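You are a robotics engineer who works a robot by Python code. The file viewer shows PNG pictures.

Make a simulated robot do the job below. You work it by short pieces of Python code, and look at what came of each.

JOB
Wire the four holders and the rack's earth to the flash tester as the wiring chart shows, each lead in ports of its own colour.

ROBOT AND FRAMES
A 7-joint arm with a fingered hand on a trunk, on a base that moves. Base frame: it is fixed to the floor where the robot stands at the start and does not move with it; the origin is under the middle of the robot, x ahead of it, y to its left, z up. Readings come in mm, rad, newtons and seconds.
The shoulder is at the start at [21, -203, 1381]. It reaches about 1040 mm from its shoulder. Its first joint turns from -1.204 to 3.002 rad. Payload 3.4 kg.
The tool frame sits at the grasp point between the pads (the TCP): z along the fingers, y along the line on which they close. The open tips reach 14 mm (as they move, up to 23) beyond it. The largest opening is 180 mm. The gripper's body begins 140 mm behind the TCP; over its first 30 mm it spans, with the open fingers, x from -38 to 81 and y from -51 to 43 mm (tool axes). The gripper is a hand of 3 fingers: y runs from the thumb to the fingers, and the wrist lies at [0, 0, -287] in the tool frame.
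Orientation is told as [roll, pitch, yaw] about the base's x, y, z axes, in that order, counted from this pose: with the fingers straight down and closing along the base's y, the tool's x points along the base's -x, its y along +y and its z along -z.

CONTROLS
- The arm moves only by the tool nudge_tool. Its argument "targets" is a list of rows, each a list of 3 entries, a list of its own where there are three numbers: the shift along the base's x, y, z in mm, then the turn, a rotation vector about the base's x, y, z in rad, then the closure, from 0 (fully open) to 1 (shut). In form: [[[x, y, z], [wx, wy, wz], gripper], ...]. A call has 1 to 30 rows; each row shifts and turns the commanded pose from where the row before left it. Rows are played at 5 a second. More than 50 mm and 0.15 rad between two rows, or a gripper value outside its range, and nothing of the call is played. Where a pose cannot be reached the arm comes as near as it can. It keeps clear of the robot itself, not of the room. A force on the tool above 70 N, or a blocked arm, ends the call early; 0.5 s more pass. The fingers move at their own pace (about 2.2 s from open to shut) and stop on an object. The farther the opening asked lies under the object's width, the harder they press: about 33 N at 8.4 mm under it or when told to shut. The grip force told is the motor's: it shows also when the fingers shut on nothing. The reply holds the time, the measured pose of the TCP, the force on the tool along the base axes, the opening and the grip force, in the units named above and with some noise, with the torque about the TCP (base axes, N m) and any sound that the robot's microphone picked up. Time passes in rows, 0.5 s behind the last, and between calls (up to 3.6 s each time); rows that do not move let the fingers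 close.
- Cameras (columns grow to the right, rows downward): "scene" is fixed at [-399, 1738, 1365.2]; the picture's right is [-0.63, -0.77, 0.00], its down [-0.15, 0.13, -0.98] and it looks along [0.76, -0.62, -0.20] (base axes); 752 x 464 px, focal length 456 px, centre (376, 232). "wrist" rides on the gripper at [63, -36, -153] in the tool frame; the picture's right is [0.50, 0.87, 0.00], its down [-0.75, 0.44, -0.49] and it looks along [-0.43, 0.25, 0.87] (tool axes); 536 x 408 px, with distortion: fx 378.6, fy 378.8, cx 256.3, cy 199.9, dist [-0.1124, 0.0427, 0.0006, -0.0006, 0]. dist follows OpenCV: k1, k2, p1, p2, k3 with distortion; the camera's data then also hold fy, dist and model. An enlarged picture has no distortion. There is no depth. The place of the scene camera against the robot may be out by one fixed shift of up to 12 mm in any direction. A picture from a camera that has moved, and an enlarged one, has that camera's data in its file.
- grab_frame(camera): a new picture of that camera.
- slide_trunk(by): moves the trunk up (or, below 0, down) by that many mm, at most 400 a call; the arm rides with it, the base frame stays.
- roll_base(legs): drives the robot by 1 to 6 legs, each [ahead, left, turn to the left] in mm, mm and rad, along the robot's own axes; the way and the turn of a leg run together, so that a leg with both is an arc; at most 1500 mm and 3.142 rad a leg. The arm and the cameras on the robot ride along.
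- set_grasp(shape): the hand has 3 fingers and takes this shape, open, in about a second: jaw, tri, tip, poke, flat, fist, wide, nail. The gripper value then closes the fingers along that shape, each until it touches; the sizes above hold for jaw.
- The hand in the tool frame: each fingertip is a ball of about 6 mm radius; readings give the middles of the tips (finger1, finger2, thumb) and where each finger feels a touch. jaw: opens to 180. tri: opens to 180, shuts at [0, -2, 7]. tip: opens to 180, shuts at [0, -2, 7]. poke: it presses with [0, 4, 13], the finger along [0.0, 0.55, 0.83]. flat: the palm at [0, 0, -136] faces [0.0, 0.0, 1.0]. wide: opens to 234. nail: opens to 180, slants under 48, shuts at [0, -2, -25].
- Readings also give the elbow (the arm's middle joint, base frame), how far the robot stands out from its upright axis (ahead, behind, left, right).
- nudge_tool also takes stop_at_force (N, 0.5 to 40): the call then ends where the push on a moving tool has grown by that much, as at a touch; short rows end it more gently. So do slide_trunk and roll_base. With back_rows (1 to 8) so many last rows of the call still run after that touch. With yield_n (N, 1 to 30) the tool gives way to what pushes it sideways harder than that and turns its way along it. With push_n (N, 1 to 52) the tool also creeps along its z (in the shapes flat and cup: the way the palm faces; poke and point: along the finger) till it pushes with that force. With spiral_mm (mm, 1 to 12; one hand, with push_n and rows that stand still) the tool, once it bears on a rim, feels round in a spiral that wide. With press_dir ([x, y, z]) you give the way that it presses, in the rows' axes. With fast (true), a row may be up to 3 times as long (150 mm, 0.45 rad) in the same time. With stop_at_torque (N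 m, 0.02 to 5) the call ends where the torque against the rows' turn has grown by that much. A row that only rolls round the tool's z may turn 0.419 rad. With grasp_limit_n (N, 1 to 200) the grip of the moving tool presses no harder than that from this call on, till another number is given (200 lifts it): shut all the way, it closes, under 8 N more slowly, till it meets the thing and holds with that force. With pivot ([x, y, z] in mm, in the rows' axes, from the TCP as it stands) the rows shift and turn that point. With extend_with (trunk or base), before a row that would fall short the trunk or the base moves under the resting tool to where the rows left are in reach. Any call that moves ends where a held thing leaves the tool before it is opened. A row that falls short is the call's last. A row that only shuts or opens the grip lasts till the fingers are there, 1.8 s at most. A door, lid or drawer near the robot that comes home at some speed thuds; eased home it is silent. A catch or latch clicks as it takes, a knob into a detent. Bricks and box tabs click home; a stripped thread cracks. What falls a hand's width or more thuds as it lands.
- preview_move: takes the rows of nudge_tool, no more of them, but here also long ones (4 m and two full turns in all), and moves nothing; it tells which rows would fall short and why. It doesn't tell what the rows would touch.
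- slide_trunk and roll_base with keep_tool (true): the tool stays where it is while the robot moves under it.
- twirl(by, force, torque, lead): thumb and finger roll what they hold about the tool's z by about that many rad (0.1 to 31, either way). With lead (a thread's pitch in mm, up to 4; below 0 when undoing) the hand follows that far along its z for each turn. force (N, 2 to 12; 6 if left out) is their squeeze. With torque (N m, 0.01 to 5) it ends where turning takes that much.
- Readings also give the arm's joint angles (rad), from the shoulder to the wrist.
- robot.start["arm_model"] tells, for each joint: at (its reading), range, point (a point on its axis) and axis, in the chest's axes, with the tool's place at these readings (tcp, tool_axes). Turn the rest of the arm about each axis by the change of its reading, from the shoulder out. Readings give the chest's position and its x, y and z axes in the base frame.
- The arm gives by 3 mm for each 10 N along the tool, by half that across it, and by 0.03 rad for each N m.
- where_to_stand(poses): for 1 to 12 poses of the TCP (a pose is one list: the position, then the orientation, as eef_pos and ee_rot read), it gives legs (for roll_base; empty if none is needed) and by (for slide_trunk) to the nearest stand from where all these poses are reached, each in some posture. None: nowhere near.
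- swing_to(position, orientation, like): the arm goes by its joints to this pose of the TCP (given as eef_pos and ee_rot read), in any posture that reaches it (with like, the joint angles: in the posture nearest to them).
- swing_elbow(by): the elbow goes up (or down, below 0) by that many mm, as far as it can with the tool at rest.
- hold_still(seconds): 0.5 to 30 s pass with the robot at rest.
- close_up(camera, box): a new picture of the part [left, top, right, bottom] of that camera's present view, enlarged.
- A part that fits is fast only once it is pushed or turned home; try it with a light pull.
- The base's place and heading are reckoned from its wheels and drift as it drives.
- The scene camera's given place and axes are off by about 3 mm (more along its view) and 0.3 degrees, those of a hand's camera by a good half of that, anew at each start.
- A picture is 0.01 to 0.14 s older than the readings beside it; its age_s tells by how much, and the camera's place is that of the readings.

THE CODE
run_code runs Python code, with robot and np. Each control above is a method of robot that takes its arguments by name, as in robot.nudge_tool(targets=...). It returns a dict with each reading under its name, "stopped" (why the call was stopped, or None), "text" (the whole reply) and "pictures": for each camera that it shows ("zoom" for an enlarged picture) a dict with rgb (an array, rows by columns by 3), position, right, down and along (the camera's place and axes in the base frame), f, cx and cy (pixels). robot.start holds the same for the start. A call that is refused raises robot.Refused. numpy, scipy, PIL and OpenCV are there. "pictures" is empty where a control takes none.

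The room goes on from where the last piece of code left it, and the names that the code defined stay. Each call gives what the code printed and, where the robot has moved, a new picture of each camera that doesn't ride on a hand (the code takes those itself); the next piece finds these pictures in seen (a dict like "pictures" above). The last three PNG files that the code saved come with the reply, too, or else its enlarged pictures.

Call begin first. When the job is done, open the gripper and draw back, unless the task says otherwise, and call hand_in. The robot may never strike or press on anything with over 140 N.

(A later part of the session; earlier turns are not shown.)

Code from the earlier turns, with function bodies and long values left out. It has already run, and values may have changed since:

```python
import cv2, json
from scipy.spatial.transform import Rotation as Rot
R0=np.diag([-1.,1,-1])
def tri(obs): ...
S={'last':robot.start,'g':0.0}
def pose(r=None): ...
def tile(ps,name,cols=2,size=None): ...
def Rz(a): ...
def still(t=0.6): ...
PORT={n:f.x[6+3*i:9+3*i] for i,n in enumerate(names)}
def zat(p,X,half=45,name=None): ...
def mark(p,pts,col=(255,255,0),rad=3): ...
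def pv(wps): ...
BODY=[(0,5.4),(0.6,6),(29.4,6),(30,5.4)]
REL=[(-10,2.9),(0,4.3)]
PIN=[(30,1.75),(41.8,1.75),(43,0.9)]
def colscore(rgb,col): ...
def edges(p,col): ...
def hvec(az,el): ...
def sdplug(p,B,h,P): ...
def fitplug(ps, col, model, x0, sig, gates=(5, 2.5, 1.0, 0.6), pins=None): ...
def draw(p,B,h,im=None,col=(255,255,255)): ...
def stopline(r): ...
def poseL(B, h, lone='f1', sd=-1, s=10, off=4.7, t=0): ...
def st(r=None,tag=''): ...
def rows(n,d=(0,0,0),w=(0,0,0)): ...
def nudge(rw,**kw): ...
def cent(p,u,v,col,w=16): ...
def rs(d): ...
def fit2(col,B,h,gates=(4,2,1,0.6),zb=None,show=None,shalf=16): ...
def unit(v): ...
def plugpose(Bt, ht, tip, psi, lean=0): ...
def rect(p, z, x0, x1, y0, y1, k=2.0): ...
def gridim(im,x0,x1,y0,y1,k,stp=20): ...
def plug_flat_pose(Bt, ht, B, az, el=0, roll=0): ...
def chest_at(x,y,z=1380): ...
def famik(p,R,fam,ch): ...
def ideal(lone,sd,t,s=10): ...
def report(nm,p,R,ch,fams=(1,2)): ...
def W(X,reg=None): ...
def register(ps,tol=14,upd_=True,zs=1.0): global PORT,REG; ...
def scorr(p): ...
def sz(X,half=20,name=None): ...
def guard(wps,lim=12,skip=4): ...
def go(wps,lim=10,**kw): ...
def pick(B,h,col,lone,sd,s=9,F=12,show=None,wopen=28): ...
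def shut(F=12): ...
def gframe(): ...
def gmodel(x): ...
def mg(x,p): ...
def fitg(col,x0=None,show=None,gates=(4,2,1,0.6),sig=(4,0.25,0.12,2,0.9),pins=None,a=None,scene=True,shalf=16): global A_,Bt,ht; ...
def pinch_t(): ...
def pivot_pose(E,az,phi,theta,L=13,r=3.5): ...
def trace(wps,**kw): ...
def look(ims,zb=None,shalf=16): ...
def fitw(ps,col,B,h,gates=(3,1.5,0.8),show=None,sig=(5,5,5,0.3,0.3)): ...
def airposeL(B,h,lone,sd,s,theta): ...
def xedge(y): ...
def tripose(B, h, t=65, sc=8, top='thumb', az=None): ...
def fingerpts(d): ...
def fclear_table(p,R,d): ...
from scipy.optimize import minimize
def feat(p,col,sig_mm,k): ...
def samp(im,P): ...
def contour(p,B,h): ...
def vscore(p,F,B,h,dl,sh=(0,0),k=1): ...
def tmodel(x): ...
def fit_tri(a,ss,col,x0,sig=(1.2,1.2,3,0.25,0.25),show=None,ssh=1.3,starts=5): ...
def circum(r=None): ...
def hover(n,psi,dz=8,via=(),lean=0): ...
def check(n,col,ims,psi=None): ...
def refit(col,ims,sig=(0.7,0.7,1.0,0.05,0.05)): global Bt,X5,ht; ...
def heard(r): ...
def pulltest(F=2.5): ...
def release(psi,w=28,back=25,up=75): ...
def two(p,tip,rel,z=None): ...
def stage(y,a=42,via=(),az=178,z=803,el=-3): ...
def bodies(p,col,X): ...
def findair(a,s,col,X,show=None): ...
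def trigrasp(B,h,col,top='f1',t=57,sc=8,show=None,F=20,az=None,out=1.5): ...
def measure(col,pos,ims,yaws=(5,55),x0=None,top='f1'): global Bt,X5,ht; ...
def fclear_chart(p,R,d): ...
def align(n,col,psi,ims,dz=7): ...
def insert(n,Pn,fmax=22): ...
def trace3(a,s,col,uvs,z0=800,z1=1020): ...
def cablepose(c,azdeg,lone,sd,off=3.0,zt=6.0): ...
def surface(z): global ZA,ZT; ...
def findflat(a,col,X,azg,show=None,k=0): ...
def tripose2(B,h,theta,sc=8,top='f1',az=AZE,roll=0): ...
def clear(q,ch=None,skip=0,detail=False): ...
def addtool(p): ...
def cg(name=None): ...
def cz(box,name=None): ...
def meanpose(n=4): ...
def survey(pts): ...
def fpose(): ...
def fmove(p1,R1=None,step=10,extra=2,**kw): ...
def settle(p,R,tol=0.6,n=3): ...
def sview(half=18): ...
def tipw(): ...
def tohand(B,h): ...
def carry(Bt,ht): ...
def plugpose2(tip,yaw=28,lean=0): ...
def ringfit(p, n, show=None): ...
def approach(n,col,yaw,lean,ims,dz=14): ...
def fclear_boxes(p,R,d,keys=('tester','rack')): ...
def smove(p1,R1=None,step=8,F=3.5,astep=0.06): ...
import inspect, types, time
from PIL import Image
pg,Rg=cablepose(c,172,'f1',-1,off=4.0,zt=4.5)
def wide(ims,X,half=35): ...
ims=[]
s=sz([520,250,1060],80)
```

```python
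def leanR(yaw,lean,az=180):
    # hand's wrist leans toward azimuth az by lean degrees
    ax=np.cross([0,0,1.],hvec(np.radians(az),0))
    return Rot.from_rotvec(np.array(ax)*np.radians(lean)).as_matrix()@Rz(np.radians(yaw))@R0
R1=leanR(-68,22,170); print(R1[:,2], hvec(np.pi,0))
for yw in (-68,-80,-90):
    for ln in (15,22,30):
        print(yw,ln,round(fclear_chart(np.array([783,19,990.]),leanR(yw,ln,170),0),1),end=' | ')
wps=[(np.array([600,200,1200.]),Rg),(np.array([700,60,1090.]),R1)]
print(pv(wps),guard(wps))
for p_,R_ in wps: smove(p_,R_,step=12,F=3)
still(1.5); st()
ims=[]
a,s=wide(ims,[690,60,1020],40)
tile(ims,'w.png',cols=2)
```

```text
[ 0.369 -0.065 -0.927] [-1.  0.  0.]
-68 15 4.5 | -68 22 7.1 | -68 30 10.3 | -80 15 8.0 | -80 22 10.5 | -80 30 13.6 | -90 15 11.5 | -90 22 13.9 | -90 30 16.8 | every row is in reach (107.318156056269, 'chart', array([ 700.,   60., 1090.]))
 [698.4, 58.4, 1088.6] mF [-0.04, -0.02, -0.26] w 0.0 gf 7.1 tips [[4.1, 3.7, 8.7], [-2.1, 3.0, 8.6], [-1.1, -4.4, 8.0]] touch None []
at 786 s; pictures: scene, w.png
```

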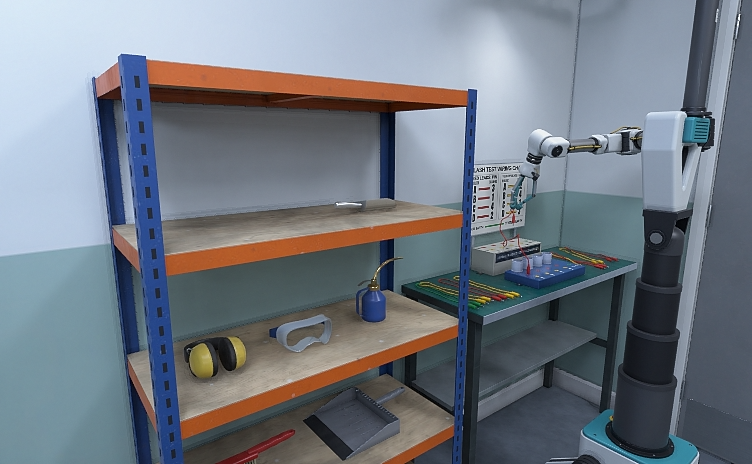

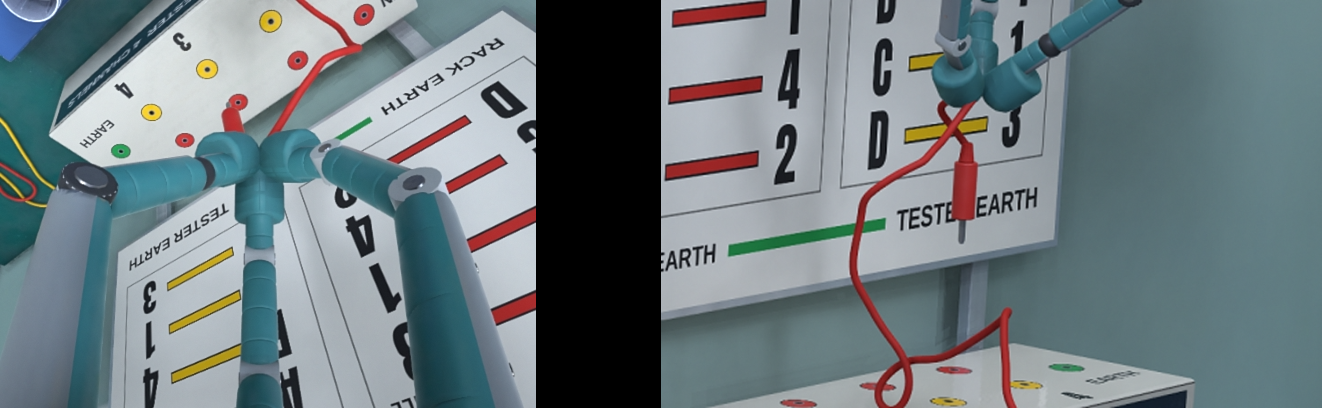

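```python
ims=[]
a=cz([180,70,290,154]); s=sz([705,50,1025],14)
P1=tri([(a,*[268,204]),(s,376,232)]) if False else None
Image.fromarray(a['rgb']).save('a.png')
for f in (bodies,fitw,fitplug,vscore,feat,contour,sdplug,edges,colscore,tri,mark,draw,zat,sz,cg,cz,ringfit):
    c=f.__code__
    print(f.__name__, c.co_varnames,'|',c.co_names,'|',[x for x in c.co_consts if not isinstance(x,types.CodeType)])
print(BODY,REL,PIN)
tile([a['rgb'],s['rgb']],'w.png',cols=2)
```

```text
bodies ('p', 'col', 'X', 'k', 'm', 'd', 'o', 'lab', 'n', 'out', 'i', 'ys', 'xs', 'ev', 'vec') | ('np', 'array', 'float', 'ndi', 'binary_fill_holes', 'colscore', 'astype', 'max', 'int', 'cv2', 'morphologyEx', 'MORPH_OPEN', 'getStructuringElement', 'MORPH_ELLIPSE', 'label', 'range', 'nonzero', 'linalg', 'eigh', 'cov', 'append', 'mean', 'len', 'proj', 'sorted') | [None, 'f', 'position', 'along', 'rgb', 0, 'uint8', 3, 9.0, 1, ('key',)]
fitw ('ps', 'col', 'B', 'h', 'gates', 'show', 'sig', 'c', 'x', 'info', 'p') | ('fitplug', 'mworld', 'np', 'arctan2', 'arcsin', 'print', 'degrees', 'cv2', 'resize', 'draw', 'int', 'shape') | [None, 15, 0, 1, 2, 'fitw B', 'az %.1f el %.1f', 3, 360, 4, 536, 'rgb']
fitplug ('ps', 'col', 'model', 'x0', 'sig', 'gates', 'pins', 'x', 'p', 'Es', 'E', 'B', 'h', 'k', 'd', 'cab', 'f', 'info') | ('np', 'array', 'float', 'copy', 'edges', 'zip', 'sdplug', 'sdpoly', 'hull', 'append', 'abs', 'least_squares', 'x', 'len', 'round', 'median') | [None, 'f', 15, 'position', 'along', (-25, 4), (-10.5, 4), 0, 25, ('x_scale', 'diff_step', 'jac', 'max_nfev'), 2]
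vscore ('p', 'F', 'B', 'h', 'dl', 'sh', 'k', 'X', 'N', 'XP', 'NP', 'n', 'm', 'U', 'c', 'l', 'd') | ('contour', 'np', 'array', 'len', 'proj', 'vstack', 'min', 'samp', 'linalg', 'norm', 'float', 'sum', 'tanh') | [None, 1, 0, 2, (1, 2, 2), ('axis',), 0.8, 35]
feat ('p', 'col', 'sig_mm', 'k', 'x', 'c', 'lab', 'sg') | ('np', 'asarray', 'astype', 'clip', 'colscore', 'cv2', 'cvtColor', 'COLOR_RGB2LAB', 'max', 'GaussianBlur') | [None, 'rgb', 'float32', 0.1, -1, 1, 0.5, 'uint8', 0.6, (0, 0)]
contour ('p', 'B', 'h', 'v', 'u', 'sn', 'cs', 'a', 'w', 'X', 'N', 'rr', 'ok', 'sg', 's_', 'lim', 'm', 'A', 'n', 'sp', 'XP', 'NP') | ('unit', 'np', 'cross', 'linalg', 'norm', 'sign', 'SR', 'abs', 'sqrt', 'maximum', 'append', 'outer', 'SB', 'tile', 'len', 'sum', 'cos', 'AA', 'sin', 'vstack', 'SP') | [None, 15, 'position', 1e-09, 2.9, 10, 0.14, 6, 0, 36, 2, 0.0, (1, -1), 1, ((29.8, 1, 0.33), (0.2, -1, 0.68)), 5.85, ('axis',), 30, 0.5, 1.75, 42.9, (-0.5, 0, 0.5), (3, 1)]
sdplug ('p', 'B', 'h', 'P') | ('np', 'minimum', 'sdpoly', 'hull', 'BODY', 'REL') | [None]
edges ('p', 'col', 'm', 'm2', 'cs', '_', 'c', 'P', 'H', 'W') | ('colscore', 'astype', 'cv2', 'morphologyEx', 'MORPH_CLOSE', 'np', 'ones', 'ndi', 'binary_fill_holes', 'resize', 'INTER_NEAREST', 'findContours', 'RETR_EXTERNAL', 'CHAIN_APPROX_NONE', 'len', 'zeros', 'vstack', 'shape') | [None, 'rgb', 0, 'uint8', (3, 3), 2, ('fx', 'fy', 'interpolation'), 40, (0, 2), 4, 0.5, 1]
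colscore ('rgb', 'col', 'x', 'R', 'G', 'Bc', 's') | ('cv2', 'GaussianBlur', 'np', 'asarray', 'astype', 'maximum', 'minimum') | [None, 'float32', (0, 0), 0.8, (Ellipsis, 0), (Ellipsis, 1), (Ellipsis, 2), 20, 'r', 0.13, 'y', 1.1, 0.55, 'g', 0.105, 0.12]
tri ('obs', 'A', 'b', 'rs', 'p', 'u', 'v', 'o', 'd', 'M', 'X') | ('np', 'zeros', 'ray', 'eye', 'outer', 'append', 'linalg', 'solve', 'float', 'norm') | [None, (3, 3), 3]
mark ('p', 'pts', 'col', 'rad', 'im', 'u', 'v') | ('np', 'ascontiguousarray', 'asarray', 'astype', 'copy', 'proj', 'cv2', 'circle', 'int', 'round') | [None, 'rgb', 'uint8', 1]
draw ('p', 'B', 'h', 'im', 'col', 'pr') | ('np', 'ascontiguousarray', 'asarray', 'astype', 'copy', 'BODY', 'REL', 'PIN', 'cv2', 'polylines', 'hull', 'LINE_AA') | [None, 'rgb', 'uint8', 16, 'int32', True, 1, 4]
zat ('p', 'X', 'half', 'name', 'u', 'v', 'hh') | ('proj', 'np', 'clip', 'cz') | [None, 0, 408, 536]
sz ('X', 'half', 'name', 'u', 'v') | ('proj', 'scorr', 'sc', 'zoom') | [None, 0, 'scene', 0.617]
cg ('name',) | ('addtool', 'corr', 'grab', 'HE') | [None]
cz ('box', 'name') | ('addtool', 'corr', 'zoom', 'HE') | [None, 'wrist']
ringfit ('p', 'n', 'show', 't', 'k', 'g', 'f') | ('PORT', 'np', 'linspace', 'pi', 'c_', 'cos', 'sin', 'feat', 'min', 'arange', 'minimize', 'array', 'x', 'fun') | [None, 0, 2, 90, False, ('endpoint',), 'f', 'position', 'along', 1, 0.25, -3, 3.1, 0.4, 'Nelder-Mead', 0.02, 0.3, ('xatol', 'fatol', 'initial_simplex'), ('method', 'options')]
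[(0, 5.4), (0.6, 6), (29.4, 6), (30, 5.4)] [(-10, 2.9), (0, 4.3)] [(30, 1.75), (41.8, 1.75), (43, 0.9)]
at 786 s; pictures: a.png, w.png
```

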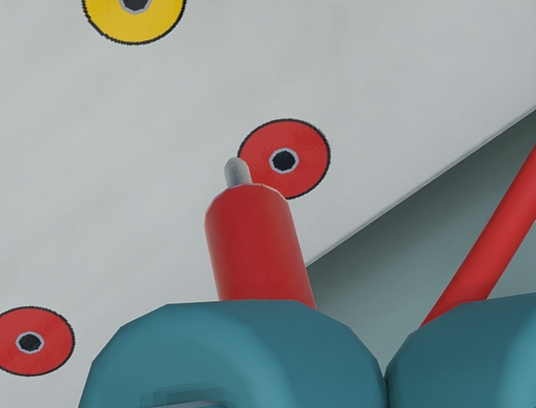

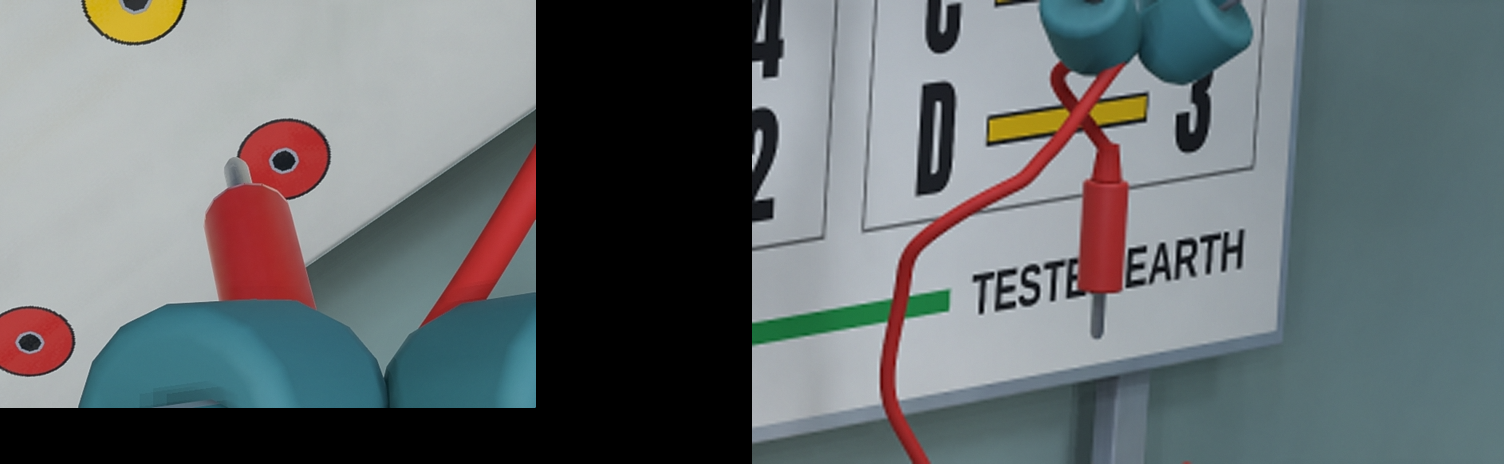

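```python
def kpx(p,X): return p['f']/float((np.array(X)-np.array(p['position']))@np.array(p['along']))
def fitd(ps,col,tip0,h0=(0,0,-1),sig=(4,4,4,0.06,0.06),show=None,starts=3,stages=((0.9,1.3,2),(0.45,0.7,1),(0.22,0.4,1)),quiet=False,ssh=None):
    tip0=np.array(tip0,float); h0=unit(np.array(h0,float))
    e1=unit(np.cross(h0,[0.3,1,0.1])); e2=np.cross(h0,e1); sig=np.array(sig,float)
    def mod(x):
        h=unit(h0+e1*x[3]*0.04+e2*x[4]*0.04); t=tip0+x[:3]; return t-43*h,h
    sg=sig/np.array([1,1,1,0.04,0.04])
    FF=[[feat(p,col,sm,kpx(p,tip0)) for p in ps] for sm,_,_ in stages]
    rs_=np.random.RandomState(0); out=[]
    for i in range(starts):
        x=np.zeros(5) if i==0 else rs_.randn(5)*sg*0.4
        for (sm,dl,k),Fs in zip(stages,FF):
            def f(x):
                B,h=mod(x); return -sum(vscore(p,F,B,h,dl,(0,0),k) for p,F in zip(ps,Fs))+0.5*np.sum((x/sg)**2)
            r=minimize(f,x,method='BFGS',options=dict(eps=0.02,maxiter=25,gtol=0.05)); x=r.x
        out.append((r.fun,x))
    out.sort(key=lambda t:t[0]); B,h=mod(out[0][1])
    sc_=[round(vscore(p,F,B,h,stages[-1][1],(0,0),1)) for p,F in zip(ps,FF[-1])]
    if not quiet: print('fitd tip',(B+43*h).round(2),'h',h.round(3),'scores',sc_,[round(o[0]) for o in out])
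    if show is not None:
        for p in ps: show.append(cv2.resize(draw(p,B,h),(536,int(536*p['rgb'].shape[0]/p['rgb'].shape[1])),interpolation=cv2.INTER_AREA))
    return B,h
X=tri([(a,235,160),(s,345,337)]); print(X)
X=X[0] if isinstance(X,tuple) else X
ims=[]
B,h=fitd([a,s],'r',X,show=ims)
tile(ims,'w.png',cols=2)
print(a['tp'],(B+43*h-a['tp']))
```

```text
(array([717.126,  43.083, 993.747]), [0.06714245692796443, 0.06714245692808939])
fitd tip [717.79  42.43 993.52] h [-0.005  0.001 -1.   ] scores [26, 59] [-84, -84, -84]
[ 698.284   59.703 1086.926] [ 19.503 -17.277 -93.407]
at 786 s; pictures: w.png
```

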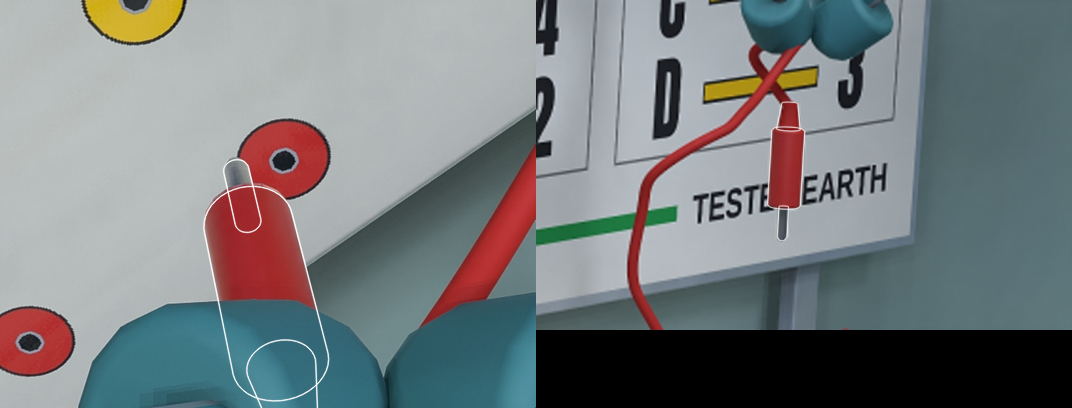

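```python
OFF=B+43*h-a['tp']
n='3r'
pt=PORT[n]+[0,0,12]-OFF
print(pt,fclear_chart(pt,R1,0),pv([(pt,R1)]),guard([(pt,R1)]))
smove(pt+[-10,0,30],R1,step=8); smove(pt,R1,step=5); still(2.0)
def dlook(col,n=None,show=None,half=14,wh=42,quiet=False,h0=(0,0,-1),sig=(4,4,4,0.06,0.06)):
    global OFF
    a0=cg(); t0=a0['tp']+OFF
    a=zat(a0,t0+[0,0,8],wh); s=sz(t0+[0,0,25],half)
    B,h=fitd([a,s],col,a['tp']+OFF,show=show,starts=2,quiet=quiet,h0=h0,sig=sig)
    OFF=B+43*h-a['tp']
    Pn=None
    if n:
        Pn=ringfit(a,n); 
        print('ring',Pn)
    return a,s,B,h,Pn
ims=[]
a,s,B,h,Pn=dlook('r',n,ims)
print(PORT[n],OFF)
tile(ims,'w.png',cols=2)
```

```text
[ 760.881   36.333 1007.054] 29.795220849792486 every row is in reach (46.4374337369411, 'chart', array([ 761.,   36., 1007.]))
fitd tip [782.57  22.65 911.84] h [ 0.005 -0.01  -1.   ] scores [36, 54] [-89, -86]
ring (array([779.807,  18.686, 901.648]), np.float64(81.08981323242188))
[780.384  19.056 901.648] [ 20.035 -14.919 -94.971]
at 794 s; pictures: scene, w.png
```

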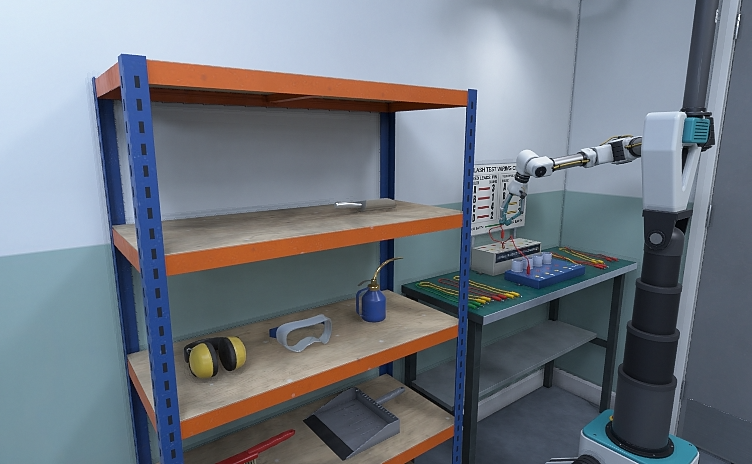

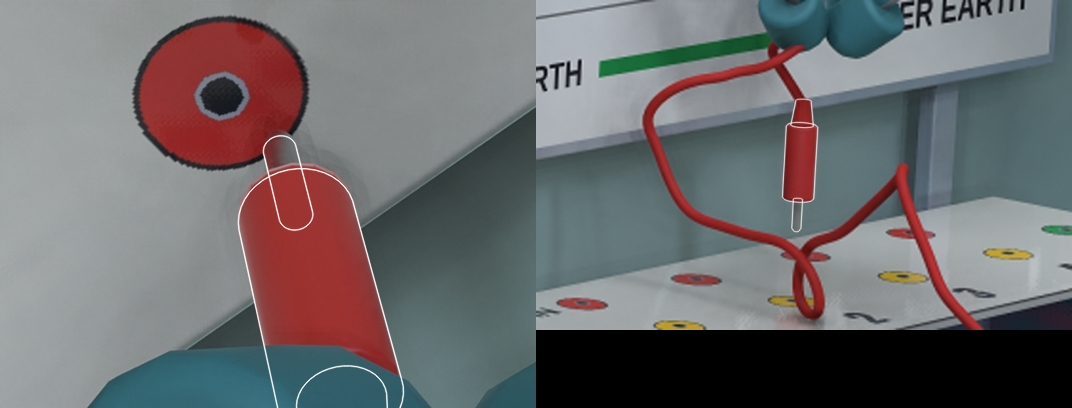

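```python
ims=[]
def dcorr(tip,Pn,dz,w=1.0):
    d=np.array(Pn)+[0,0,dz]-tip
    k=max(1,int(np.ceil(np.linalg.norm(d)/2.5)))
    nudge(rows(k,tuple((d/k).tolist()))+rows(int(5*w)))
tip=B+43*h
dcorr(tip,Pn[0],3.0)
a,s,B,h,Pn=dlook('r',n,ims); print('err',B+43*h-Pn[0])
tile(ims,'w.png',cols=2)
```

```text
fitd tip [780.28  18.09 904.15] h [ 0.009 -0.012 -1.   ] scores [30, 54] [-84, -82]
ring (array([777.754,  19.58 , 901.648]), np.float64(69.13569641113281))
err [ 2.528 -1.487  2.505]
at 795 s; pictures: scene, w.png
```

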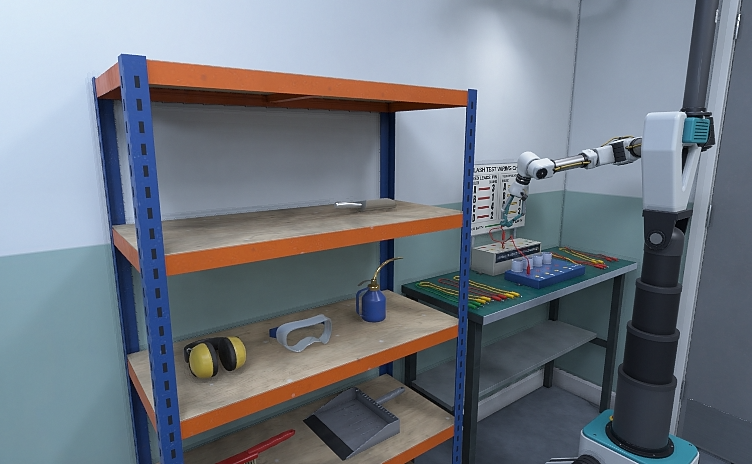

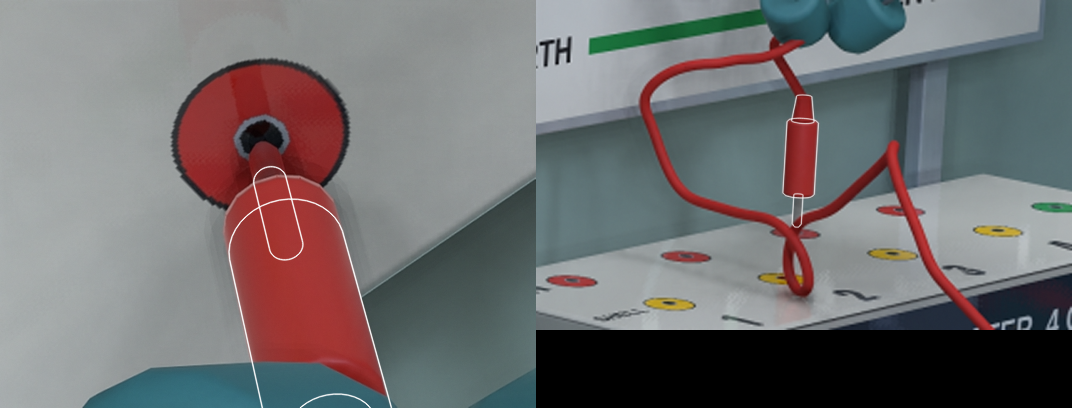

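```python
ims=[]
def dpic(ims,n,half=12,wh=36):
    a0=cg(); a=zat(a0,PORT[n]+[0,0,8],wh); s=sz(PORT[n]+[0,0,30],half)
    ims.append(a['rgb']); ims.append(cv2.resize(s['rgb'],(661,408),interpolation=cv2.INTER_AREA)); return a,s
nudge(rows(4,(0,0,-1.5))+rows(4)); st()
a,s=dpic(ims,n)
nudge(rows(3,(0,0,-1.5))+rows(4)); st()
a2,s2=dpic(ims,n)
tile(ims,'w.png',cols=2)
```

```text
[760.1, 32.5, 994.2] mF [-0.04, 0.29, 0.13] w 0.0 gf 6.8 tips [[4.1, 3.7, 8.7], [-2.1, 3.0, 8.6], [-1.1, -4.4, 8.0]] touch None []
 [761.1, 32.5, 990.3] mF [-0.09, -0.13, 0.02] w 0.0 gf 7.0 tips [[4.1, 3.7, 8.7], [-2.1, 3.0, 8.6], [-1.1, -4.4, 8.0]] touch None []
at 799 s; pictures: scene, w.png
```

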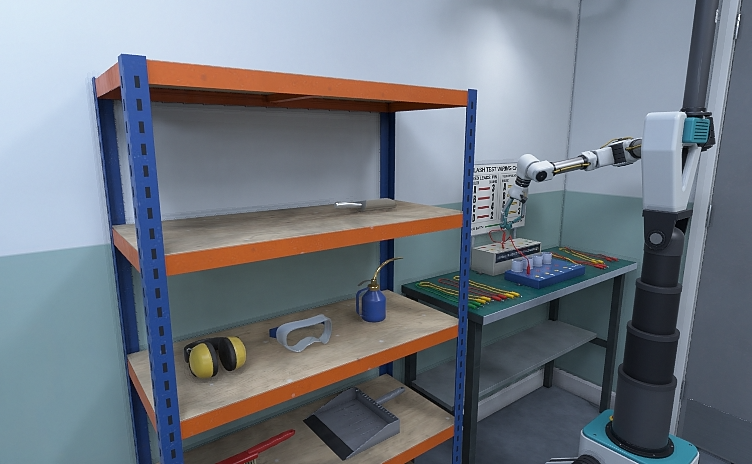

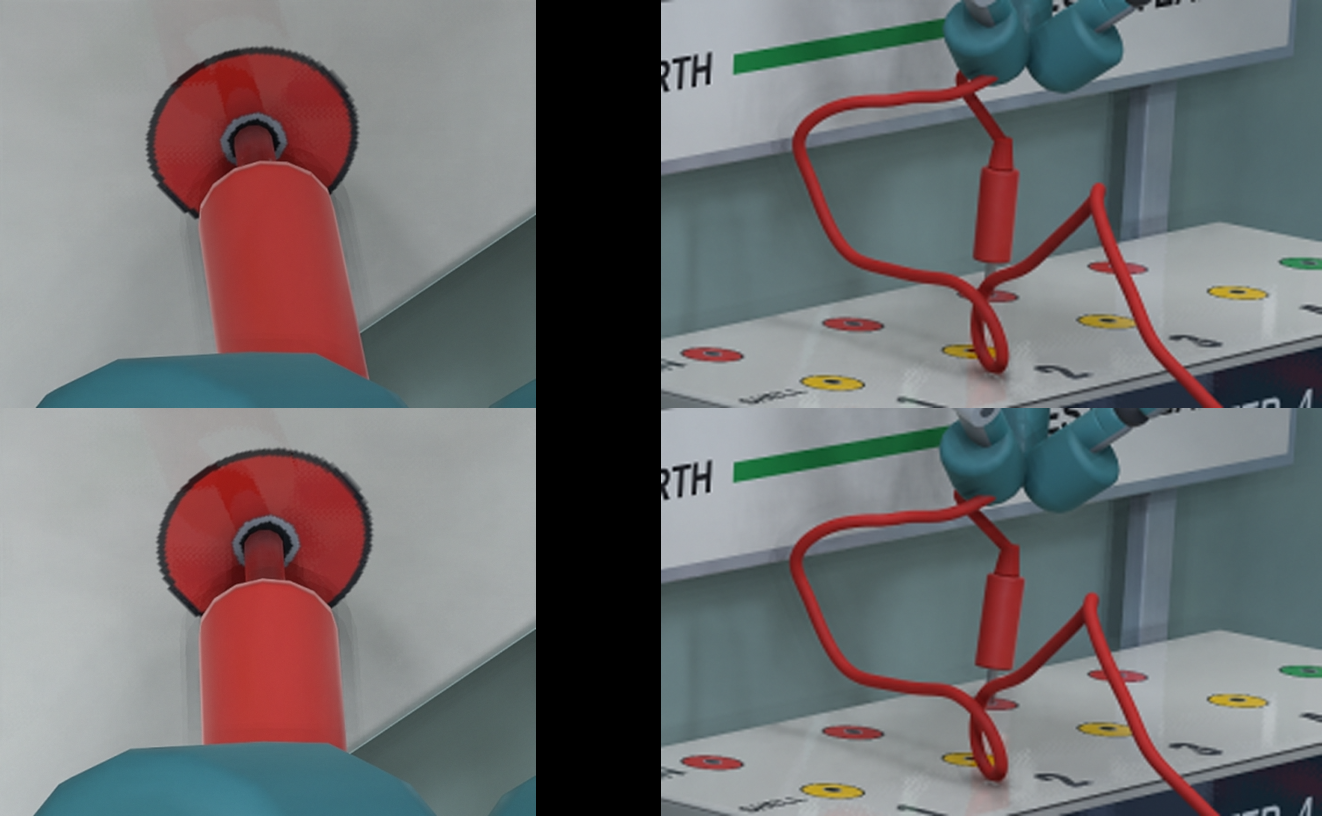

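```python
ims=[]
nudge(rows(4,(0,0,4))+rows(1))
p0,Ra=pose()
R2=Rz(np.radians(-20))@R0; R3=Rz(np.radians(40))@R0
wps=[(p0+[-40,20,60],Ra),(np.array([620,230,1080.]),R2),(np.array([510,290,1010.]),R3)]
print(pv(wps),guard(wps))
for p_,R_ in wps: smove(p_,R_,step=12,F=3,astep=0.08)
still(1.0); st()
a,s=wide(ims,[540,250,920],45)
tile(ims,'w.png',cols=2)
```

```text
every row is in reach (87.45863551911611, 'chart', array([ 720.,   52., 1066.]))
 [510.1, 290.1, 1011.3] mF [0.1, -0.12, -0.16] w 0.0 gf 7.0 tips [[4.2, 5.3, 8.1], [-2.1, 3.0, 8.6], [-1.1, -4.4, 8.0]] touch None []
at 820 s; pictures: scene, w.png
```

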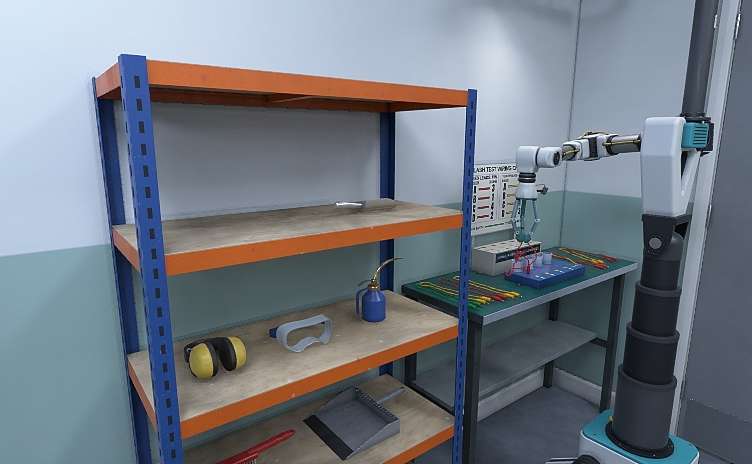

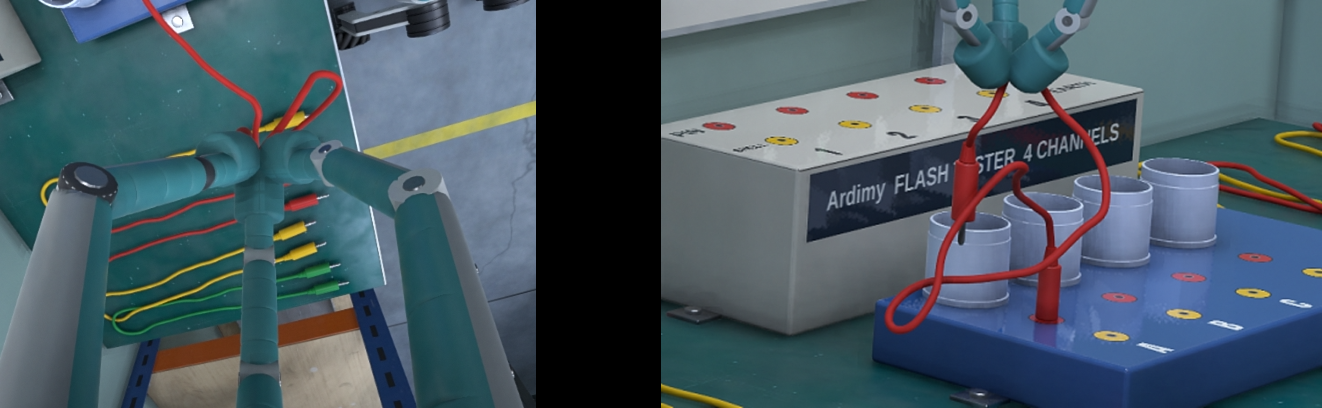

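```python
ims=[]
R4=Rz(np.radians(110))@R0
wps=[(np.array([540,300,1010.]),R4),(np.array([500,290,930.]),R4)]
print(pv(wps),guard(wps))
smove(*wps[0],step=12,F=3,astep=0.08); still(0.6)
a,s=wide(ims,[540,270,910],45)
smove(*wps[1],step=10,F=3,astep=0.08); still(0.6); st()
a,s=wide(ims,[540,270,870],35)
tile(ims,'w.png',cols=2)
```

```text
every row is in reach (184.5170383693893, 'holders', array([500., 290., 930.]))
 [497.2, 289.8, 929.1] mF [0.04, -0.12, 0.01] w 0.0 gf 7.0 tips [[2.2, 4.8, 9.0], [-3.5, 2.7, 8.1], [-1.1, -4.4, 8.0]] touch None []
at 829 s; pictures: scene, w.png
```

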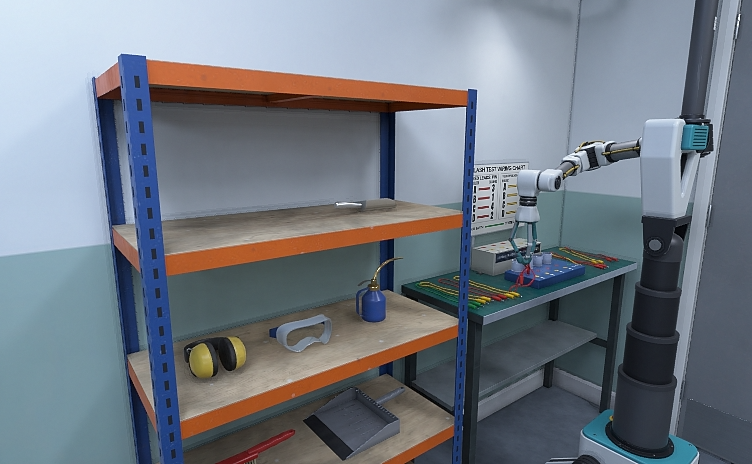

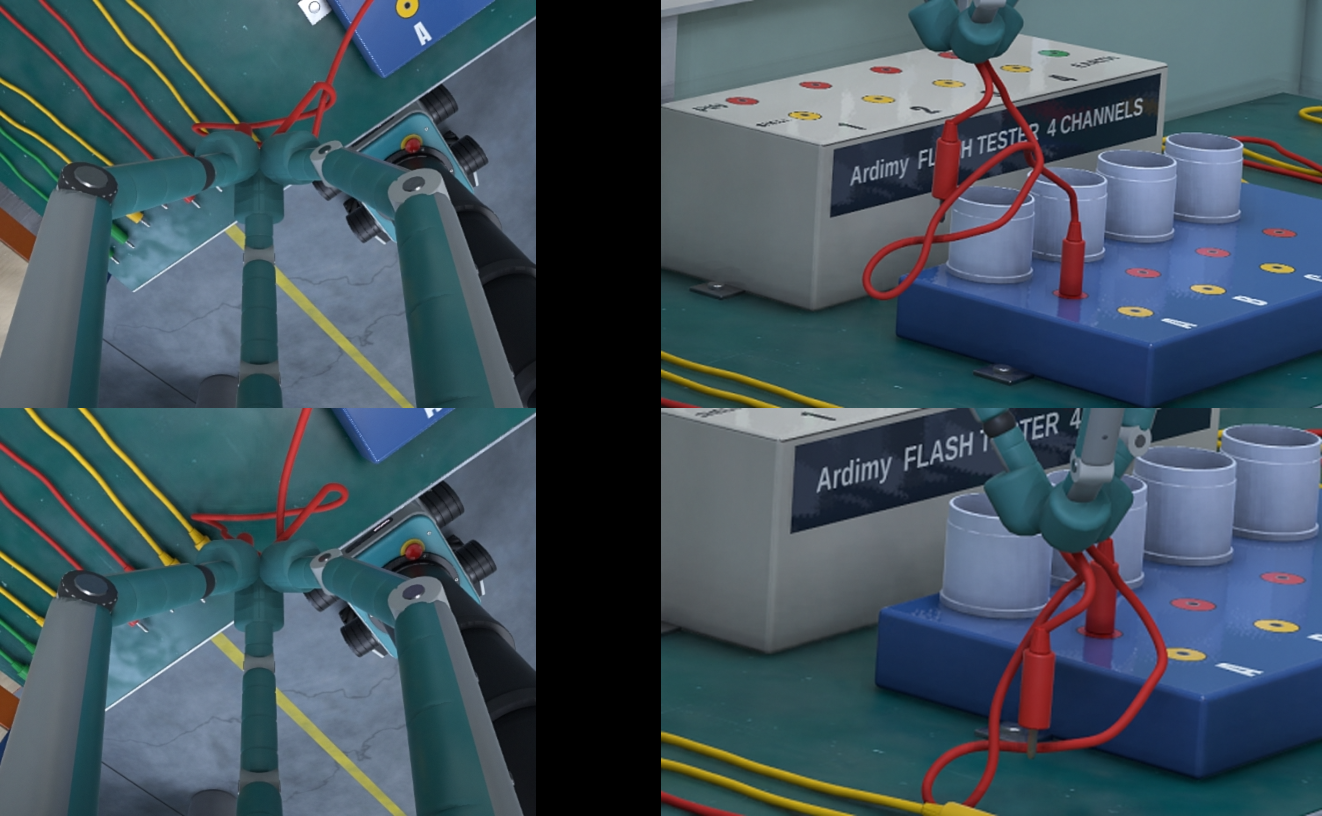

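```python
ims=[]
R5=Rz(np.radians(30))@R0
wps=[(np.array([560,285,940.]),R4),(np.array([640,295,930.]),R5),(np.array([640,295,893.]),R5),(np.array([638,268,880.]),R5),(np.array([636,245,850.]),R5)]
print(pv(wps),guard(wps),fclear_boxes(*wps[-1],0))
for w_ in wps[:3]: smove(*w_,step=10,F=3,astep=0.08)
still(0.6)
a,s=wide(ims,[600,280,850],32)
smove(*wps[3],step=6,F=3); still(0.6); st()
a,s=wide(ims,[600,280,850],32)
tile(ims,'w.png',cols=2)
```

```text
every row is in reach (61.87893368995603, 'tester', array([636., 245., 850.])) {'tester': 29.2, 'rack': 30.3, 'holders': 45.9}
 [637.9, 265.9, 880.5] mF [0.14, 0.4, 0.15] w 0.0 gf 6.6 tips [[4.1, 5.5, 8.7], [-3.5, 2.7, 8.1], [-1.1, -4.4, 8.0]] touch None []
at 843 s; pictures: scene, w.png
```

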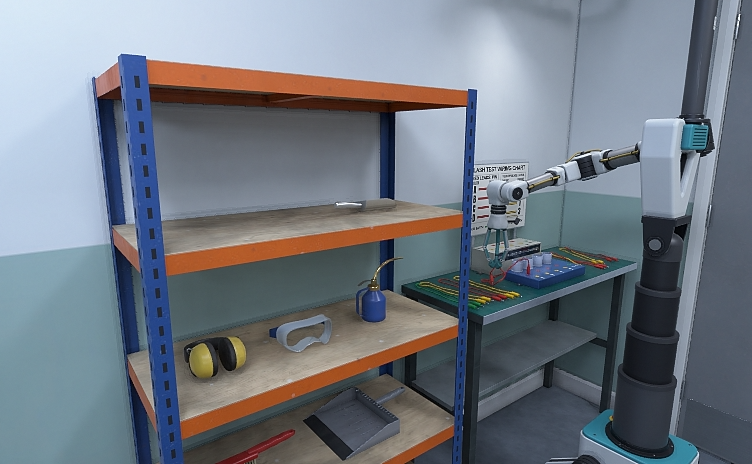

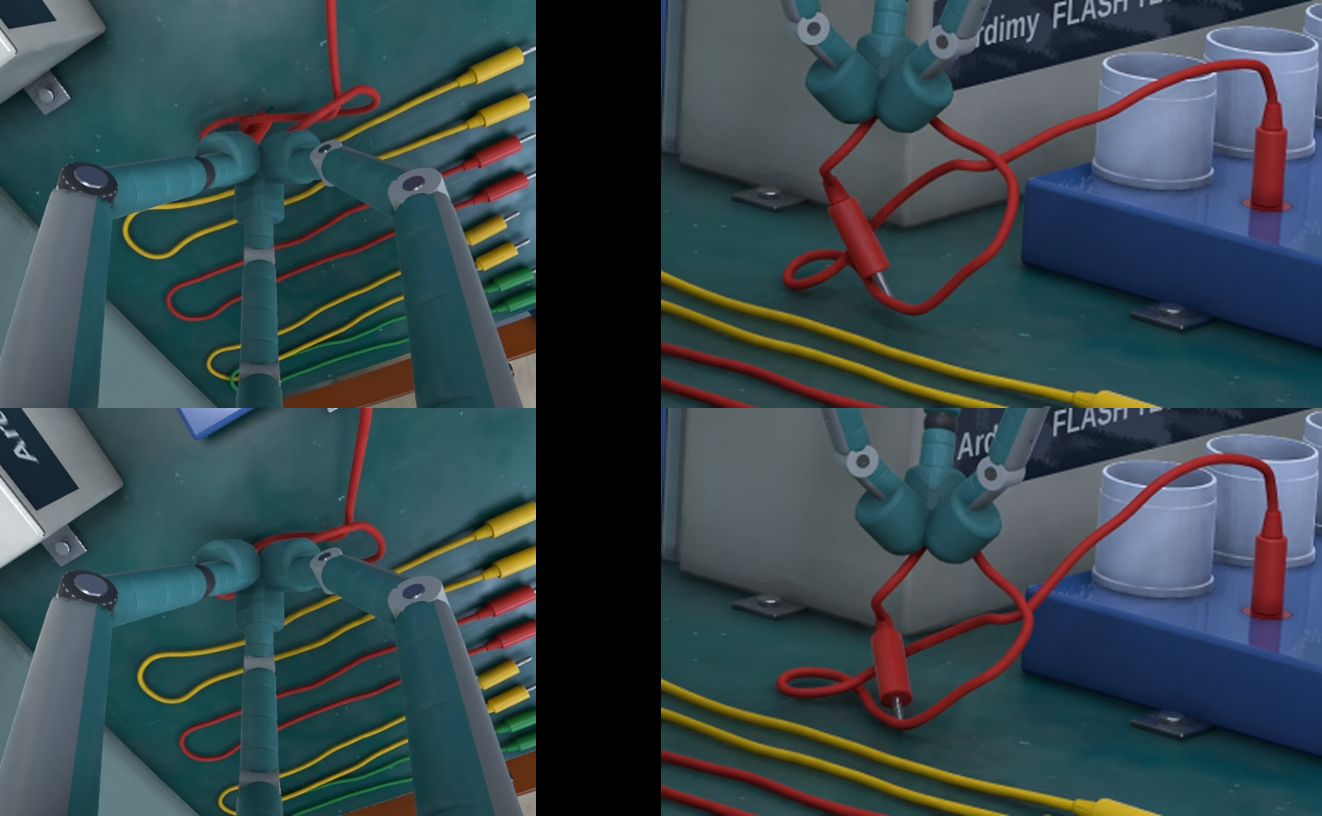

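```python
ims=[]
R6=Rz(np.radians(0))@R0
A0=PORT['Ar']+[0,0,40]
u=unit(np.array([-0.12,0.55,0.83]))
wps=[(np.array([620,285,980.]),R5),(A0+u*330,R6),(A0+u*440,R6),(A0+u*560,R6)]
print(wps[-1][0],pv(wps),guard(wps))
for w_ in wps[:3]: smove(*w_,step=12,F=2.5,astep=0.08)
s=sz(A0+u*220,80); ims.append(s['rgb'])
for d in (470,490,505,520,530,540,550):
    smove(A0+u*d,R6,step=5,F=2.0); r=S['last']; f=np.array(r['mean force']); print(d,f,np.linalg.norm(f).round(2))
    if np.linalg.norm(f)>1.3 or r['stopped']: break
s=sz(A0+u*260,95); ims.append(s['rgb'])
tile(ims,'w.png',cols=2)
```

```text
[ 489.299  470.393 1341.07 ] every row is in reach (74.56489976726454, 'shelf', array([ 489.,  470., 1341.]))
470 [ 0.43 -0.76 -1.1 ] 1.4
at 864 s; pictures: scene, w.png
```

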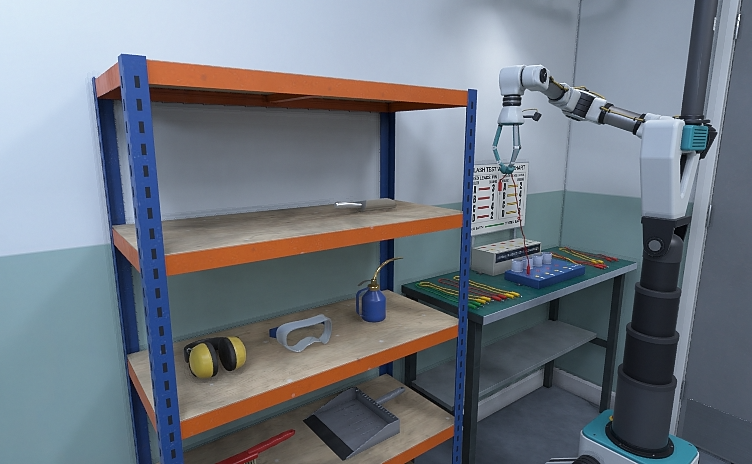

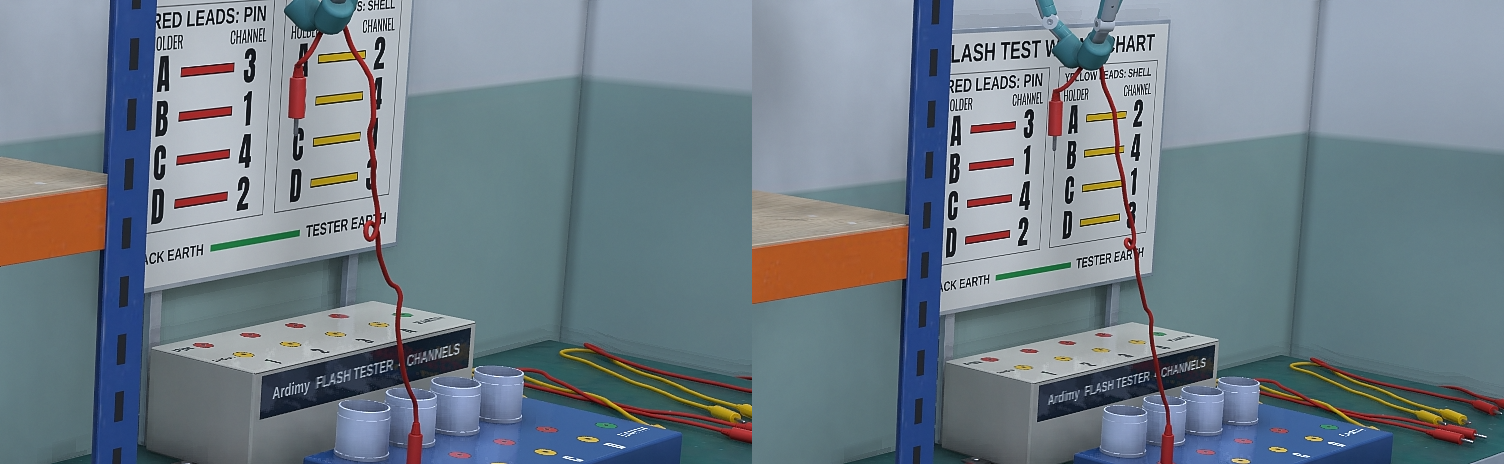

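```python
ims=[]
R7=Rz(np.radians(60))@R0
wps=[(np.array([650,380,1180.]),R6),(np.array([720,330,1000.]),R6),(np.array([700,300,930.]),R6),(np.array([560,290,915.]),R7),(np.array([430,290,905.]),R7)]
print(pv(wps),guard(wps))
for w_ in wps[:3]: smove(*w_,step=12,F=2.5,astep=0.08)
a,s=wide(ims,[640,270,900],45)
for w_ in wps[3:]: smove(*w_,step=12,F=2.5,astep=0.08)
still(0.6); st()
a,s=wide(ims,[500,270,860],45)
tile(ims,'w.png',cols=2)
```

```text
every row is in reach (53.07783026809581, 'chart', array([700., 300., 930.]))
 [429.7, 291.1, 904.8] mF [-0.67, 0.4, -0.17] w 0.0 gf 6.8 tips [[2.6, 4.3, 7.6], [-2.3, 3.0, 8.0], [-1.1, -4.4, 8.0]] touch None []
at 897 s; pictures: scene, w.png
```

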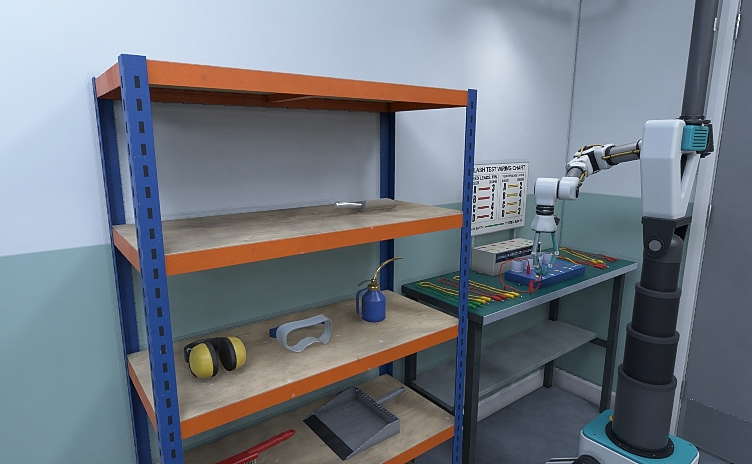

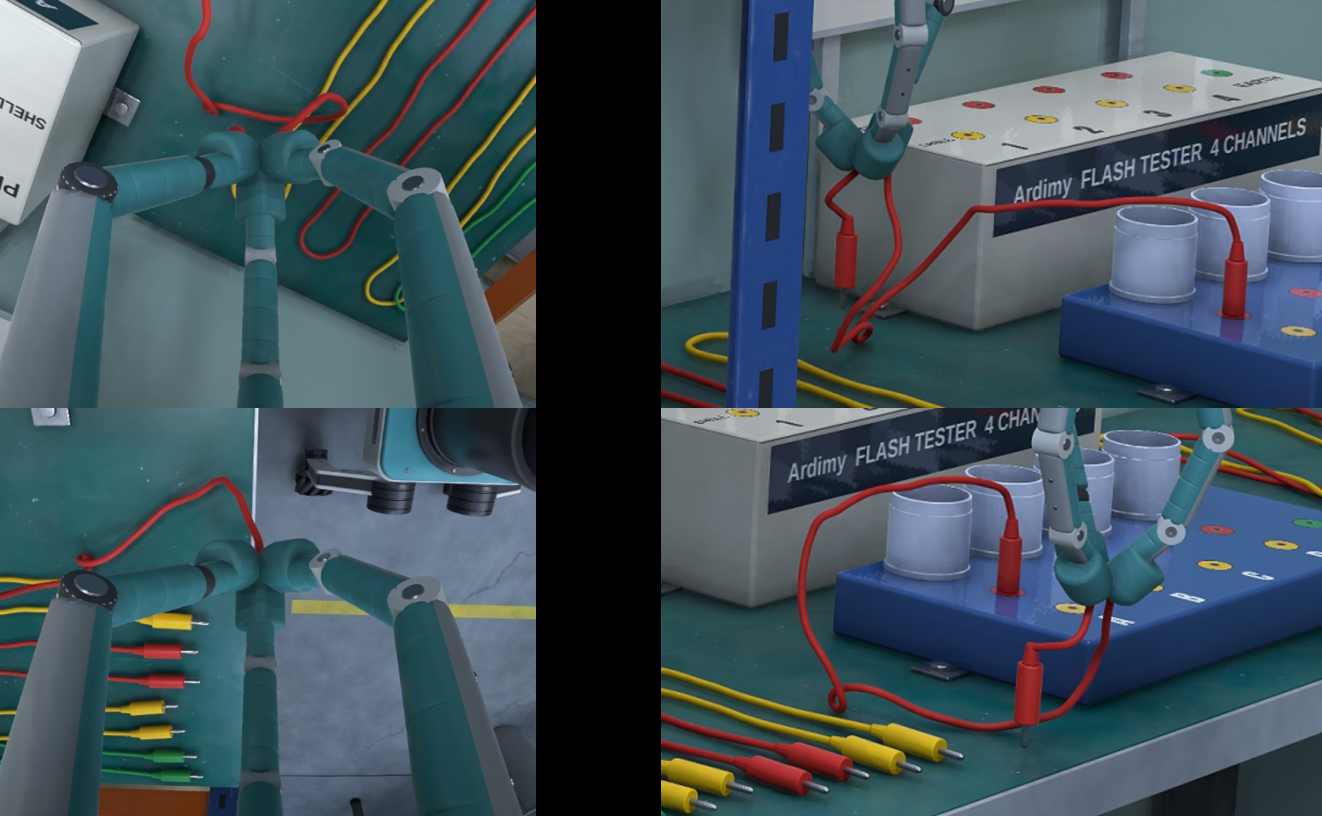

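```python
ims=[]
R8=Rz(np.radians(75))@R0
wps=[(np.array([375,285,890.]),R8),(np.array([365,280,840.]),R8),(np.array([395,280,820.]),R8)]
print(pv(wps),guard(wps))
for w_ in wps[:2]: smove(*w_,step=8,F=2.5,astep=0.08)
a,s=wide(ims,[430,280,800],35)
for w_ in wps[2:]: smove(*w_,step=6,F=2.5,astep=0.08)
still(0.6); st()
a,s=wide(ims,[430,280,790],30)
tile(ims,'w.png',cols=2)
```

```text
every row is in reach (110.86313624287212, 'rack', array([395., 280., 820.]))
 [395.1, 279.1, 822.7] mF [0.0, 0.34, -0.21] w 0.0 gf 7.0 tips [[2.6, 4.3, 7.6], [-2.3, 3.2, 8.5], [-1.1, -4.4, 8.0]] touch None []
at 905 s; pictures: scene, w.png
```

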